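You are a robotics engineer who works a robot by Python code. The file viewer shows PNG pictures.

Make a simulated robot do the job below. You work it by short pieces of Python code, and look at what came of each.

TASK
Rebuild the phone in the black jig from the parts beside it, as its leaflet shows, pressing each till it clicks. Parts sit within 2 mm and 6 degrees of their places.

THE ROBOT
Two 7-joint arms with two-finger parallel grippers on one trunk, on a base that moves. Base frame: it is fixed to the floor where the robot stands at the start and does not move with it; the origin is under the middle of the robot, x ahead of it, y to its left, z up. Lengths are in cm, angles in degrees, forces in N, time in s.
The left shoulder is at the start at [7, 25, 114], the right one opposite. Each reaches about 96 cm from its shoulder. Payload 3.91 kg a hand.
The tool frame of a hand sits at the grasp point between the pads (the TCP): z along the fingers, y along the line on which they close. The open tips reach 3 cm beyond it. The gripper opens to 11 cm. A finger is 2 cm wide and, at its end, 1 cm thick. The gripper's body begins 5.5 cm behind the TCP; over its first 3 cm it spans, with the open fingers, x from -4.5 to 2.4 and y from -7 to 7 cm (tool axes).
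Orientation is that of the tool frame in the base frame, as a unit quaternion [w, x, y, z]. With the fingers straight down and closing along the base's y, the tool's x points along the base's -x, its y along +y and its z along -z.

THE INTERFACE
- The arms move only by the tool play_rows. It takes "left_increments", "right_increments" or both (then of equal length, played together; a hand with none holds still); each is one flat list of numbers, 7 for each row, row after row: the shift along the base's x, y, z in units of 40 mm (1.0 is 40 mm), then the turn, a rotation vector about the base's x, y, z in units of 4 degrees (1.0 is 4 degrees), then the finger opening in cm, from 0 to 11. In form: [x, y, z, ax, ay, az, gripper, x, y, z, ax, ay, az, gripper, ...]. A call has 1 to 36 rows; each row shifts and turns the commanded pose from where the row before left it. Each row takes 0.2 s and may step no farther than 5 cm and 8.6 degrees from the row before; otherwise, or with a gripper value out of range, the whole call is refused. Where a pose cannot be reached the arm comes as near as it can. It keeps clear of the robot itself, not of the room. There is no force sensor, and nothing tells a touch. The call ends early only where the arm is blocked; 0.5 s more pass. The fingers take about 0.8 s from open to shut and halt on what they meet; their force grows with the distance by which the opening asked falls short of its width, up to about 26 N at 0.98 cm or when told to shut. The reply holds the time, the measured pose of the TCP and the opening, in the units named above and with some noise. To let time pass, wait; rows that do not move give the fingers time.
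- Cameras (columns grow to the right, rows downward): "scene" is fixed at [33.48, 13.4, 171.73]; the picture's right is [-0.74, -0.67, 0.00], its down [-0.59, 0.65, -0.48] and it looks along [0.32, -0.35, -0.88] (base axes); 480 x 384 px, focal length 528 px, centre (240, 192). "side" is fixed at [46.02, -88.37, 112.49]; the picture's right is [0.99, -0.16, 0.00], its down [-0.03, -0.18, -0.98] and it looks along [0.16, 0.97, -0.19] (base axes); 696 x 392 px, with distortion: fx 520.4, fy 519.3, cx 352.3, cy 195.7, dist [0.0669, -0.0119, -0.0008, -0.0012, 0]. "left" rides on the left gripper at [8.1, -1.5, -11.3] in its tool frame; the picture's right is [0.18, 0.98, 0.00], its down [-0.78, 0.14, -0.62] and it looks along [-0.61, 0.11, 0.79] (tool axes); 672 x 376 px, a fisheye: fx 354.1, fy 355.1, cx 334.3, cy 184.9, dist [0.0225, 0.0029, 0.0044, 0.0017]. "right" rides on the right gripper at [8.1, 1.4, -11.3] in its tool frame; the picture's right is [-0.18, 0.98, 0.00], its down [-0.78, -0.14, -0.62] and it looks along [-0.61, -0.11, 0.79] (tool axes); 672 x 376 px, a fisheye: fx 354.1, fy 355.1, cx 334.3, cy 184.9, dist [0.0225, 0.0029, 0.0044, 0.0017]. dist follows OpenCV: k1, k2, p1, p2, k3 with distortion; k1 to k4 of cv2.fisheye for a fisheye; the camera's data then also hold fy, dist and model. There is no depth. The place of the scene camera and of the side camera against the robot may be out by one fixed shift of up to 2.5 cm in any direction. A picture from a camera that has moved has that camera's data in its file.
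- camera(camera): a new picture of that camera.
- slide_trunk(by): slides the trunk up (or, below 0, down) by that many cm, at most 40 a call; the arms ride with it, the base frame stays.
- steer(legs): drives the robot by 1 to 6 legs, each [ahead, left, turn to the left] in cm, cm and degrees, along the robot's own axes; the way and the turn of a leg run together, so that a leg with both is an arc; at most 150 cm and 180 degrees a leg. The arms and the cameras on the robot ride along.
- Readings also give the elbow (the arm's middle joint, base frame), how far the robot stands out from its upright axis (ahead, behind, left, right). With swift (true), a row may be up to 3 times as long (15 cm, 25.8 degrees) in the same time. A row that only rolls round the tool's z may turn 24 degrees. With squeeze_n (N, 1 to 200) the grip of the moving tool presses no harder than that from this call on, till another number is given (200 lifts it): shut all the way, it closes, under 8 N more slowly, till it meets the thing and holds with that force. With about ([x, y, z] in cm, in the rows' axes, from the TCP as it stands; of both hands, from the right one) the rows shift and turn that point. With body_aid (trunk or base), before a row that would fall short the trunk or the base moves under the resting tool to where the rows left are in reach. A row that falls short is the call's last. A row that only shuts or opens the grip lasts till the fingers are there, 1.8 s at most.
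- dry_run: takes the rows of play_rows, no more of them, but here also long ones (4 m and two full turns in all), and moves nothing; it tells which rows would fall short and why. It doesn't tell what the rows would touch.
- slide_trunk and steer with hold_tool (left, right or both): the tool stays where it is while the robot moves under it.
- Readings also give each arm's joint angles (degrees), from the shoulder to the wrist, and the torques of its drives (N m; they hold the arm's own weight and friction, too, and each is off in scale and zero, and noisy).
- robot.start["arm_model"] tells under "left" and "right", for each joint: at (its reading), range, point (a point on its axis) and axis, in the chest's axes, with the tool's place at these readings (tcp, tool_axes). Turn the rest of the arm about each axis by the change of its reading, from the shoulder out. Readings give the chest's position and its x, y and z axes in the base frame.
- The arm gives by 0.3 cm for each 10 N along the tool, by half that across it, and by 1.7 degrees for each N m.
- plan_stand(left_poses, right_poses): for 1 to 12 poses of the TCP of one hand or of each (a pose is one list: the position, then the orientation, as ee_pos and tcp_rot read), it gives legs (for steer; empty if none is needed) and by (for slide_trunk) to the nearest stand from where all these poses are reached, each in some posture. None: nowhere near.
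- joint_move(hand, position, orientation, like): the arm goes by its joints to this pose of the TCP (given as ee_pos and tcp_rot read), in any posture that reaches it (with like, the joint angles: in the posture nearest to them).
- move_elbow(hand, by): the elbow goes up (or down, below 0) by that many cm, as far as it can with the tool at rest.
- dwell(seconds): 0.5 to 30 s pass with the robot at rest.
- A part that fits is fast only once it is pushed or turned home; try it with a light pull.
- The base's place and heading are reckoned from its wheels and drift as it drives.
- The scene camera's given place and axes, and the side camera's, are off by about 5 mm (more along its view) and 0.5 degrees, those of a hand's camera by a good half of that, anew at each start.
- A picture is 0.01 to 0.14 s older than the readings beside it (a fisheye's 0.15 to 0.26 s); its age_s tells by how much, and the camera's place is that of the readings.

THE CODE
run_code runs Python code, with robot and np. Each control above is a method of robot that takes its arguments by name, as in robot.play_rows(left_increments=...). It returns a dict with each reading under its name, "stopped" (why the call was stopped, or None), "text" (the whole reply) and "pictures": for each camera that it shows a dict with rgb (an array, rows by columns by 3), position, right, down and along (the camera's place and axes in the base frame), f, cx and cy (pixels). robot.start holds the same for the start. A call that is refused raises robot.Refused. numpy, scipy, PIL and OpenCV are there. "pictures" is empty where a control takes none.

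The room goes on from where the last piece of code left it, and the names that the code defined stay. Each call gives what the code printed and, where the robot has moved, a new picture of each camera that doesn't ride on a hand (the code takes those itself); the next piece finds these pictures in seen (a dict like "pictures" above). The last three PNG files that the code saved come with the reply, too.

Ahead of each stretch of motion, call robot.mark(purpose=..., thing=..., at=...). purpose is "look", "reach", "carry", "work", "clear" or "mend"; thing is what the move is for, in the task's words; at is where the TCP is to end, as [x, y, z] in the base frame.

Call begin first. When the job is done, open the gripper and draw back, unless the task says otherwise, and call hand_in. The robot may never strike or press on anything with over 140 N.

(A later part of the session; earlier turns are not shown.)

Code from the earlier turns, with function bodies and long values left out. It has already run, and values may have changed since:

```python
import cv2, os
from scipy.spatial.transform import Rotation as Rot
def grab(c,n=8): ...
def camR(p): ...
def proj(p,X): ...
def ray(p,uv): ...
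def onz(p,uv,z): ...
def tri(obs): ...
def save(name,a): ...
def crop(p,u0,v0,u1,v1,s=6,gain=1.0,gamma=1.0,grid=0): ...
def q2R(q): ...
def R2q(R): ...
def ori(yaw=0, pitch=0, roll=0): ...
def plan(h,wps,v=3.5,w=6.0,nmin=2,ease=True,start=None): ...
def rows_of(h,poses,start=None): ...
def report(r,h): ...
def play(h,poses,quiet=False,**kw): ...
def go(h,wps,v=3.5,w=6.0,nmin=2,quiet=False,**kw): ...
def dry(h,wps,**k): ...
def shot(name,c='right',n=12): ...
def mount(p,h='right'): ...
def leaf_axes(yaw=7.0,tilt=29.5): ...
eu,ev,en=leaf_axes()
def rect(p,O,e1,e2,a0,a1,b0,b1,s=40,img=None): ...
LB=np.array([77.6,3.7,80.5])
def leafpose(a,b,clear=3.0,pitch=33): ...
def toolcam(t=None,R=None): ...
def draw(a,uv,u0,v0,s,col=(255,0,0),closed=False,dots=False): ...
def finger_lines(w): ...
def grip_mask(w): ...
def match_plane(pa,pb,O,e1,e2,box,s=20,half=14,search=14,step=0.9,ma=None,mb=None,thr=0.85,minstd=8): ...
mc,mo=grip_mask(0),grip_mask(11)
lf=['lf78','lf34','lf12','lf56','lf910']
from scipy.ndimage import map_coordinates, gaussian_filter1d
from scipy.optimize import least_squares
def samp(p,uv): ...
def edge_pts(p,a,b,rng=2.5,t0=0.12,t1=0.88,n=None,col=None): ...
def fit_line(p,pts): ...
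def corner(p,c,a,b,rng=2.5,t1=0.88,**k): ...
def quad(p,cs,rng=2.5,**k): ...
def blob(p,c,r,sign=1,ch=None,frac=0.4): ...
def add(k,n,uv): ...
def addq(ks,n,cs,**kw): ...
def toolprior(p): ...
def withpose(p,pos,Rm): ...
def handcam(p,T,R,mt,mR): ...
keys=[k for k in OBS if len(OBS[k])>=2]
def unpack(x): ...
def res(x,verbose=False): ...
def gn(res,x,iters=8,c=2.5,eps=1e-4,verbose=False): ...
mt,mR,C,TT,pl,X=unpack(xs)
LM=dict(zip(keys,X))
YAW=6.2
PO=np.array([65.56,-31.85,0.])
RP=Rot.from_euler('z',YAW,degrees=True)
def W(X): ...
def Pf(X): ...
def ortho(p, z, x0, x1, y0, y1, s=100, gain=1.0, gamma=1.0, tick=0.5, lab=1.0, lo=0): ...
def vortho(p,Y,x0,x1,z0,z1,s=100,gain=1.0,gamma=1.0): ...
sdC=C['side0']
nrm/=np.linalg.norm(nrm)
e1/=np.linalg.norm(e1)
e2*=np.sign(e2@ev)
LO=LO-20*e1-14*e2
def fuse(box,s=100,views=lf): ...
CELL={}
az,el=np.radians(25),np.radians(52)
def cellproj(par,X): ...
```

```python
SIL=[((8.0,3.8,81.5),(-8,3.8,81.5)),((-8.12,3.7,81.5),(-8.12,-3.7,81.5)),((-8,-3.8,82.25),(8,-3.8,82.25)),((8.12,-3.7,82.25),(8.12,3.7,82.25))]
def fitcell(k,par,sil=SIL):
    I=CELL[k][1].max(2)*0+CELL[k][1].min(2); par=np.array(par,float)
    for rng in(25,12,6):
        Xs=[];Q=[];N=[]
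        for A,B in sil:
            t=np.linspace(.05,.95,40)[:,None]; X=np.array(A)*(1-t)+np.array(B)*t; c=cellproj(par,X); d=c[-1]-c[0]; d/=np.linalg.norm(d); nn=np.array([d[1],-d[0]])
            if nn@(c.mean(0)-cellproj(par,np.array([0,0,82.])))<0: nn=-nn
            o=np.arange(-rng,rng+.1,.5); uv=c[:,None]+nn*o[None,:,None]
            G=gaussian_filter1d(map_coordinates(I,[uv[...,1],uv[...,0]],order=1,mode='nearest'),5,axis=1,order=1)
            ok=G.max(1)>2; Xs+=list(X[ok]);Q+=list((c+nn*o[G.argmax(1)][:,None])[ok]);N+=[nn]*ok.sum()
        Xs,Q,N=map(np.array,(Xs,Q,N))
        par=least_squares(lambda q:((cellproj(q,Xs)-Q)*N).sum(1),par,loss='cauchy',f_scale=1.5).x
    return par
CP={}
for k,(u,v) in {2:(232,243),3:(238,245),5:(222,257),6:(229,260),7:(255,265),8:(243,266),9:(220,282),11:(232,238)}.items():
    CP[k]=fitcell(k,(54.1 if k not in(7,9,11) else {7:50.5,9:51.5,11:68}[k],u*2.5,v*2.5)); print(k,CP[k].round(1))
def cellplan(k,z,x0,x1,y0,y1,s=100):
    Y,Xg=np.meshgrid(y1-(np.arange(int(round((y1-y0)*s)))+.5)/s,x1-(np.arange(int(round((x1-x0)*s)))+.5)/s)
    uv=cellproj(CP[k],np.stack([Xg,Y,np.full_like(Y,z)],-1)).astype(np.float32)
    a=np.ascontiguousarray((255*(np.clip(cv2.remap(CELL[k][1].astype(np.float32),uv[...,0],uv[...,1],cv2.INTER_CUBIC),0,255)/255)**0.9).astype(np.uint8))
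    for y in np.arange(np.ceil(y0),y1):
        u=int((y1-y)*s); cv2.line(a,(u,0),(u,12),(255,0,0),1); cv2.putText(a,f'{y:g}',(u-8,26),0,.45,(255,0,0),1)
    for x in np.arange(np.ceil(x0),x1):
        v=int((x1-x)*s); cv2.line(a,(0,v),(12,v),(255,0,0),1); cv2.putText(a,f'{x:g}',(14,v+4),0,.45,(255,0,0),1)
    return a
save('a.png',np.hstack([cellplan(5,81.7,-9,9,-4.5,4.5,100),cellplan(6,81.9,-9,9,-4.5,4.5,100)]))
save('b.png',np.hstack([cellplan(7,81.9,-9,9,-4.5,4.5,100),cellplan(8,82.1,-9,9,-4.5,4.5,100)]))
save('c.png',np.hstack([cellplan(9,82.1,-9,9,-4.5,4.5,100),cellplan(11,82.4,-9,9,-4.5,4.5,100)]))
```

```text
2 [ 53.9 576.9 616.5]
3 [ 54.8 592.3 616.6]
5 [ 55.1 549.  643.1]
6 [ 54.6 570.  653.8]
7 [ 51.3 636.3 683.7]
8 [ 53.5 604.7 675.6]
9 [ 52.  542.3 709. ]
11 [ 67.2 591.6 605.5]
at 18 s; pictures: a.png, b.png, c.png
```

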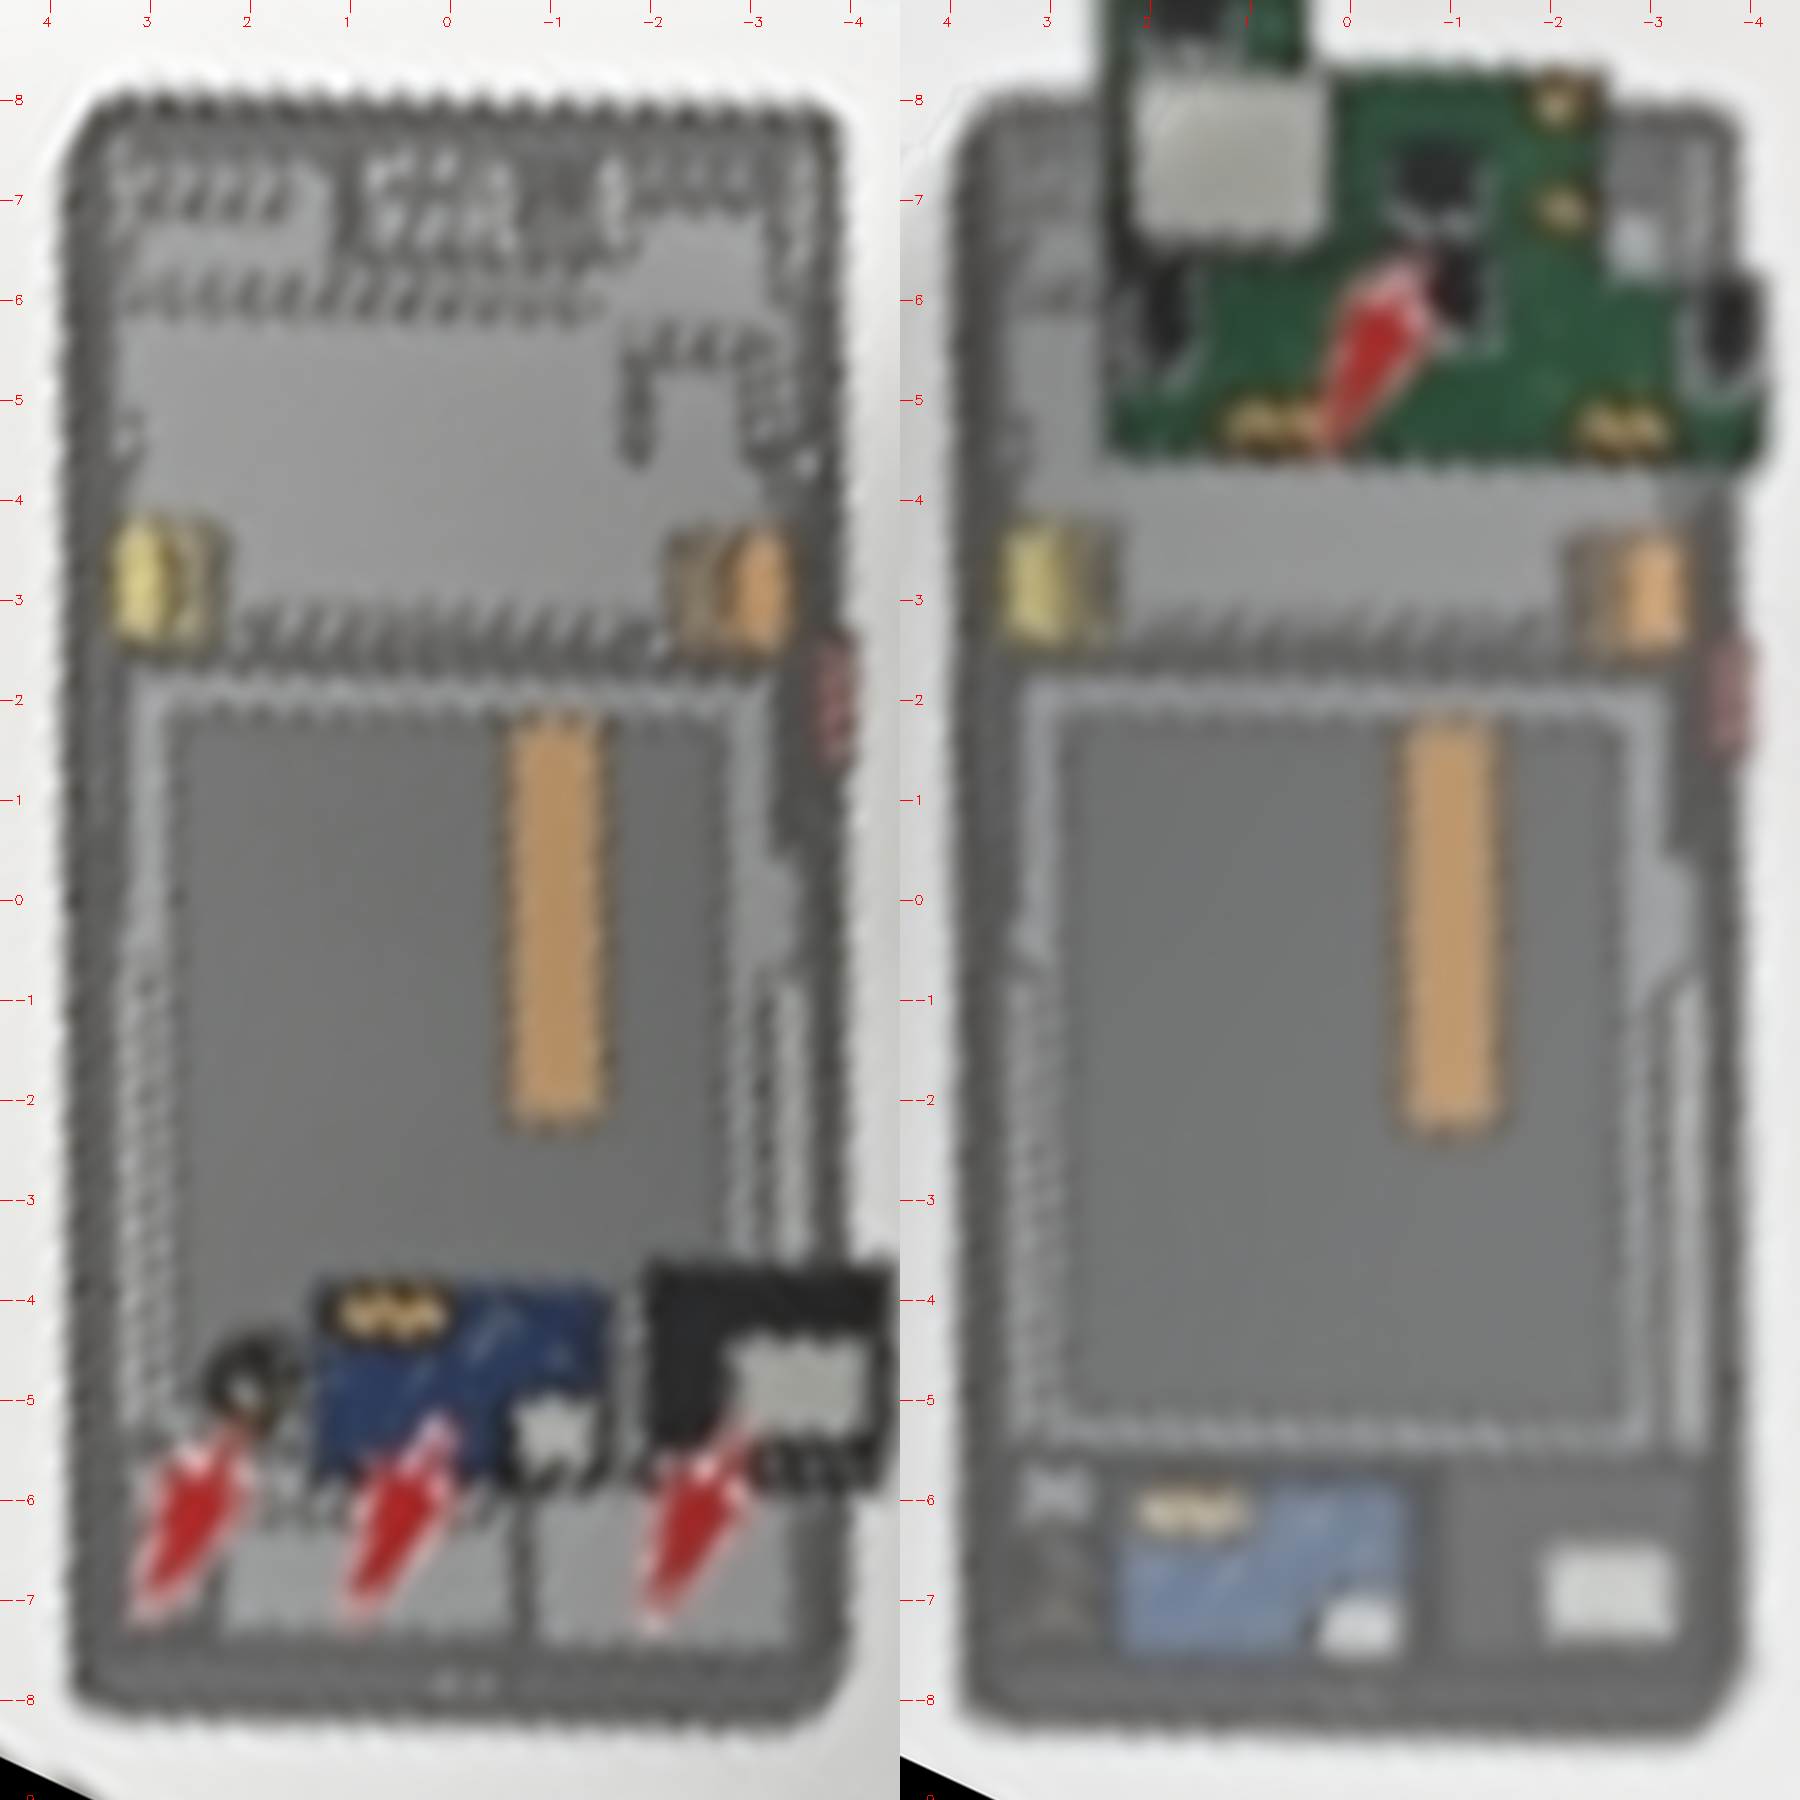

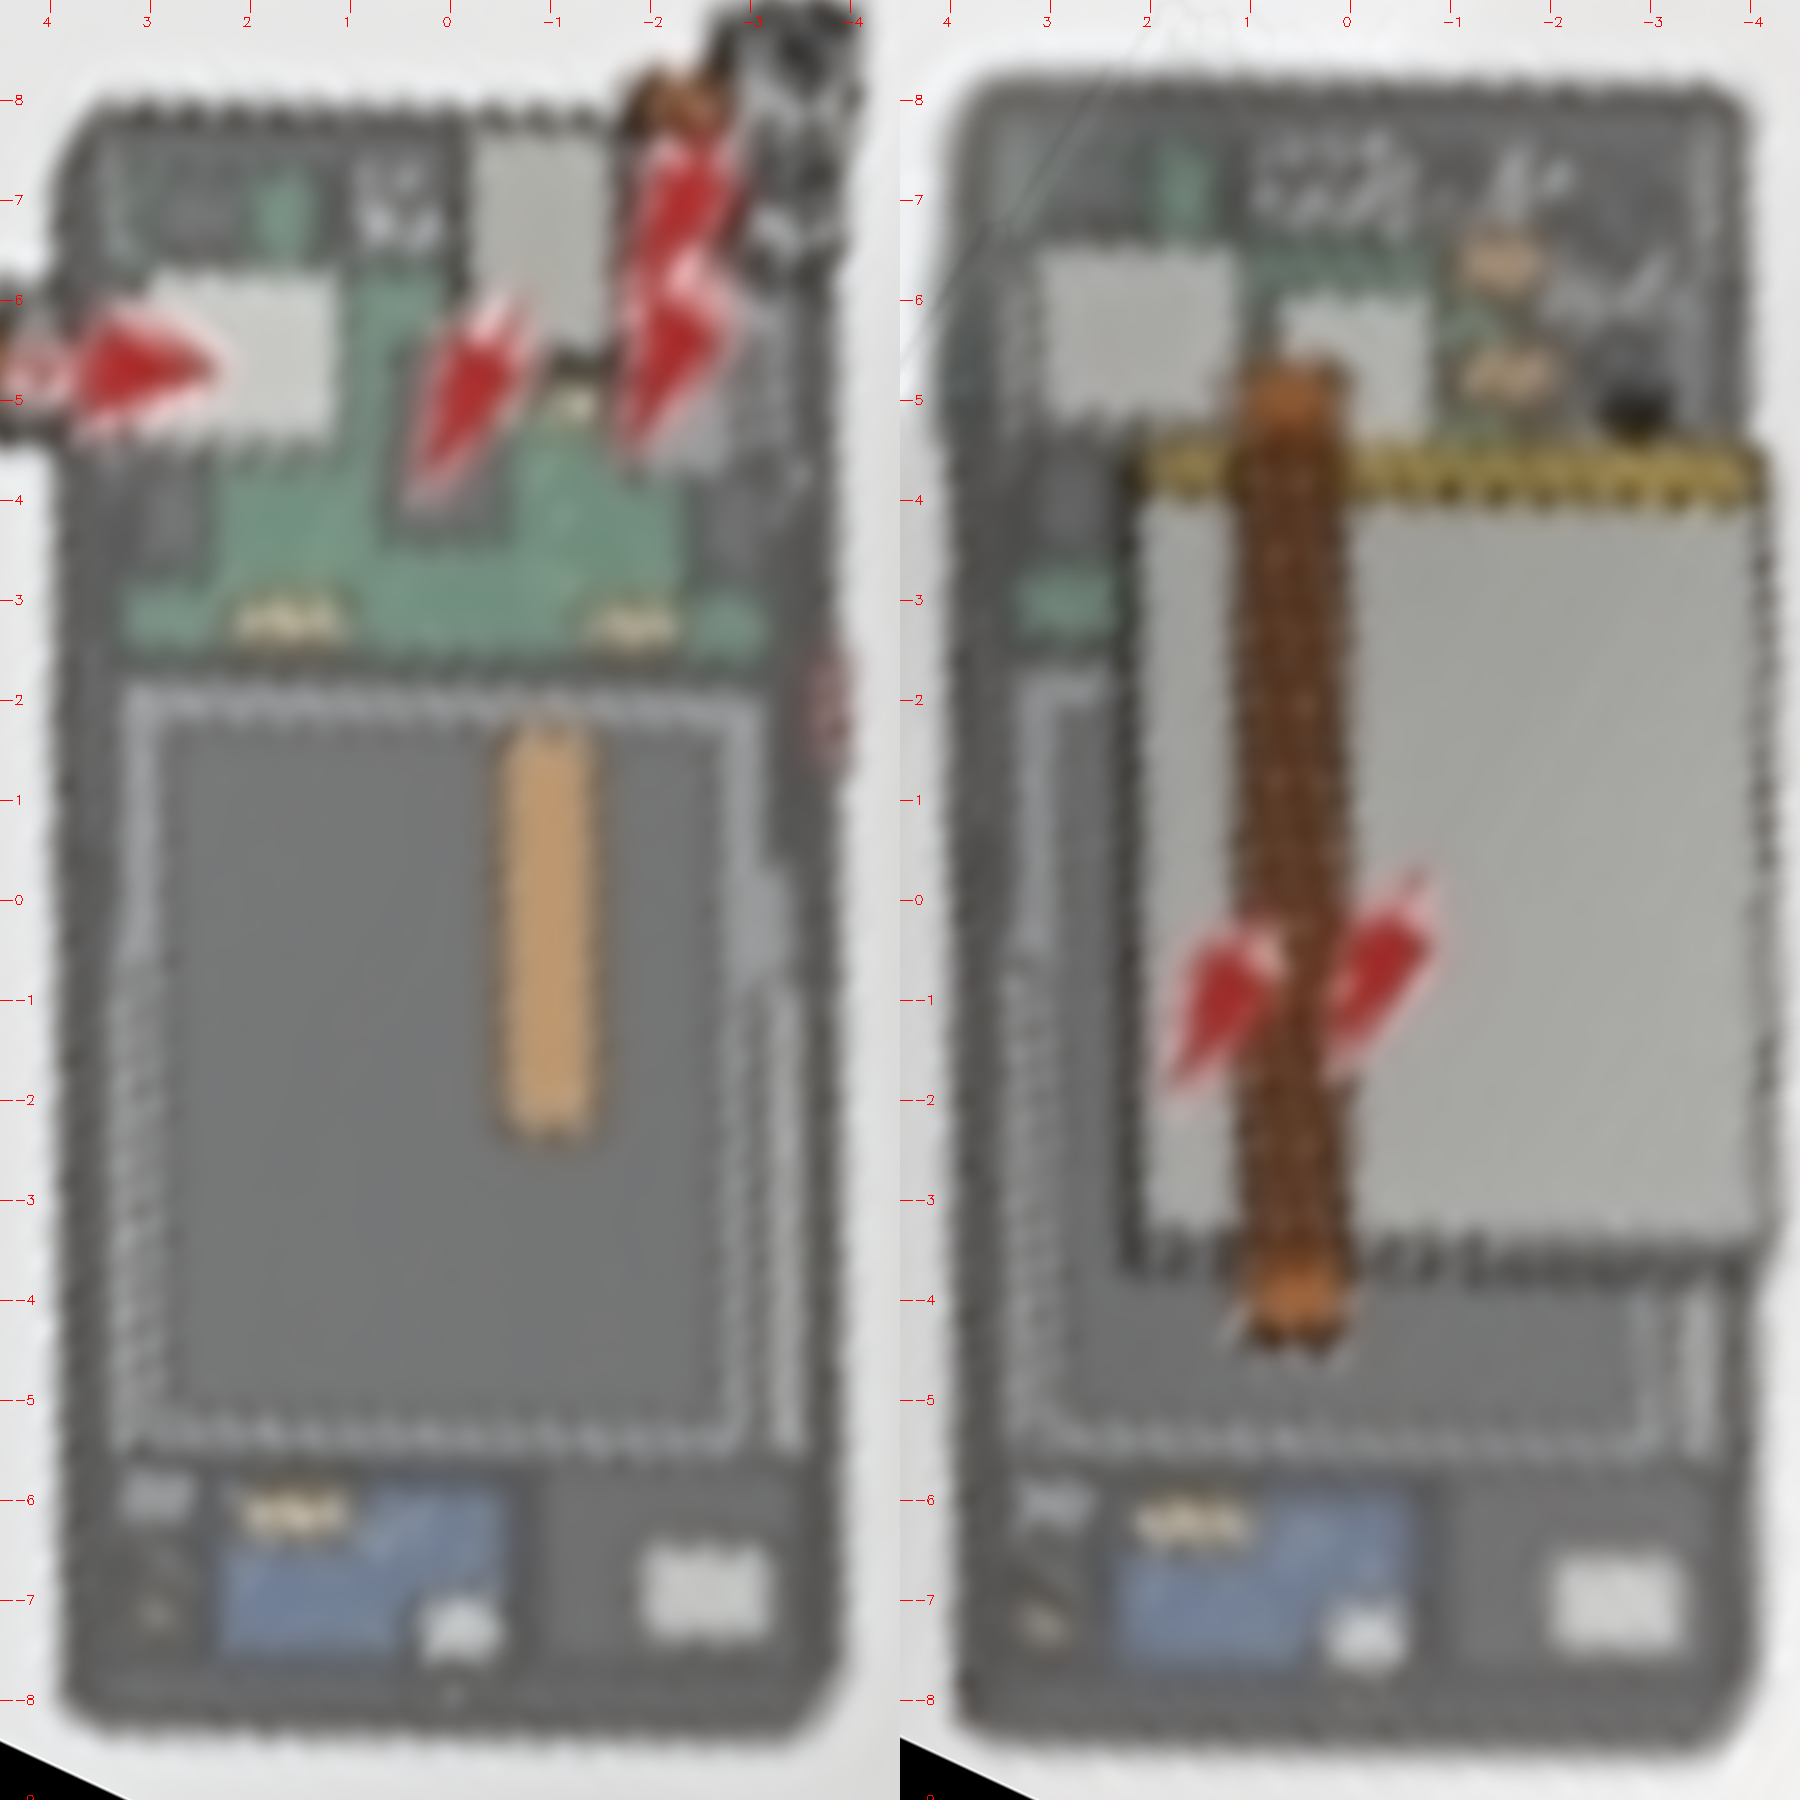

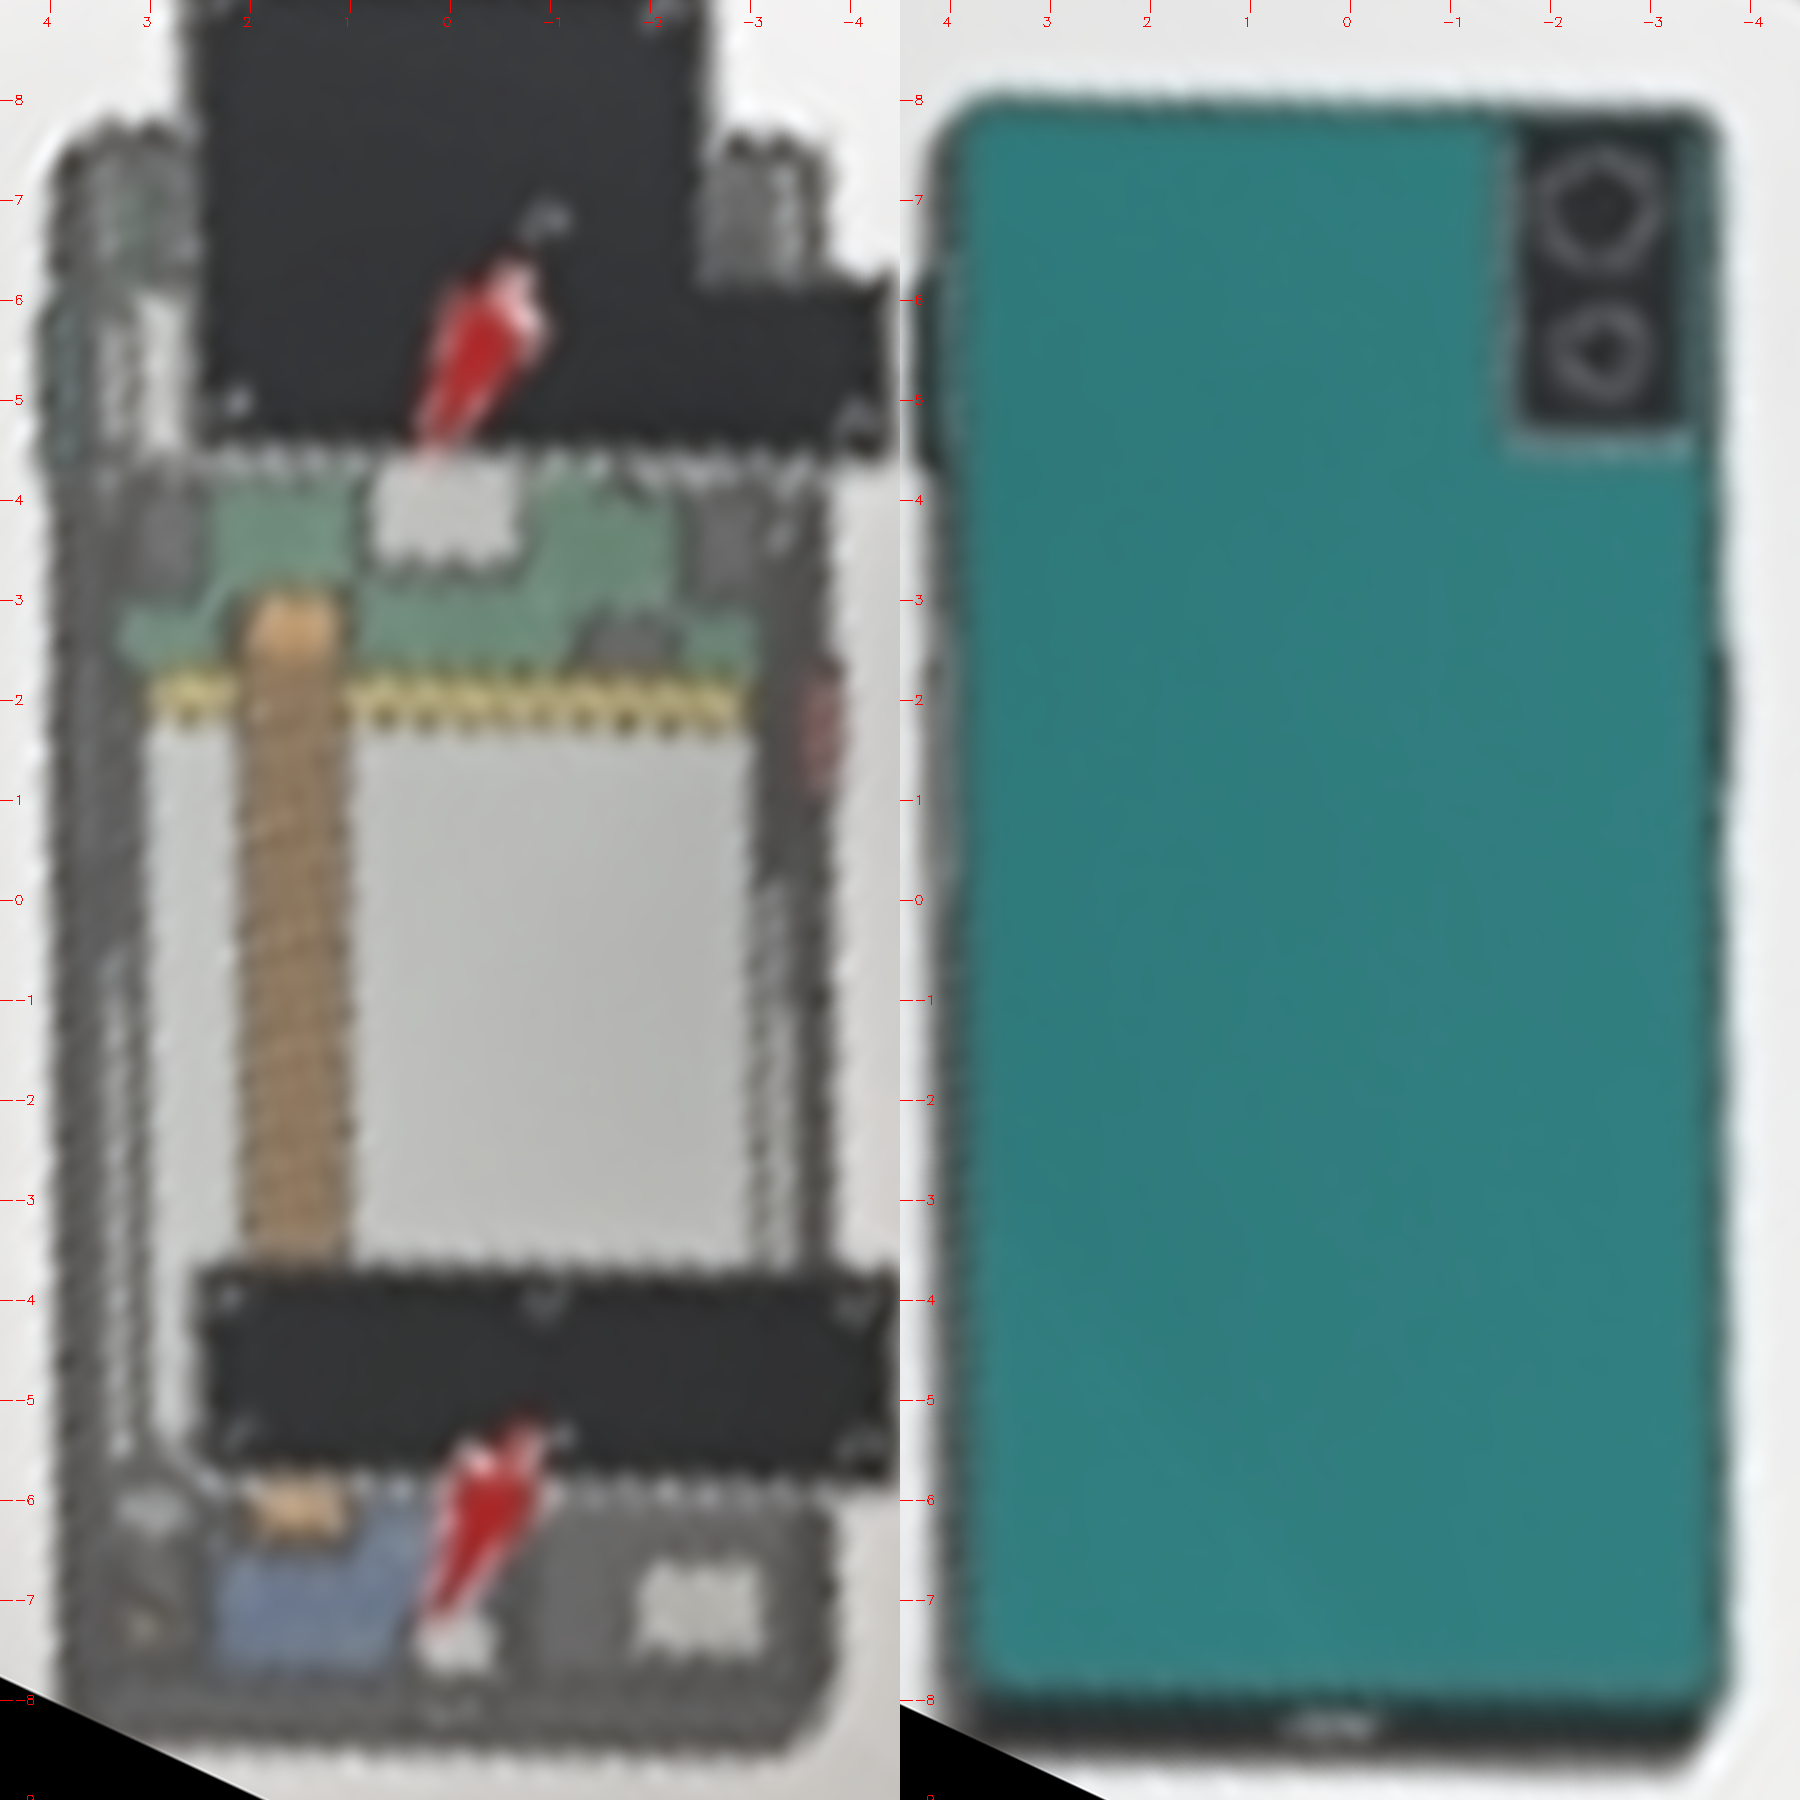

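```python
save('a.png',ortho(C['m2'],80.9,-7,7,10.5,27,110,1.5,.9))
save('b.png',ortho(C['m1'],80.95,3.5,16.5,10.5,27,110,1.5,.9))
save('c.png',crop(C['side0'],305,275,485,322,10.5,1.6,grid=10))
```

```text
at 18 s; pictures: a.png, b.png, c.png
```

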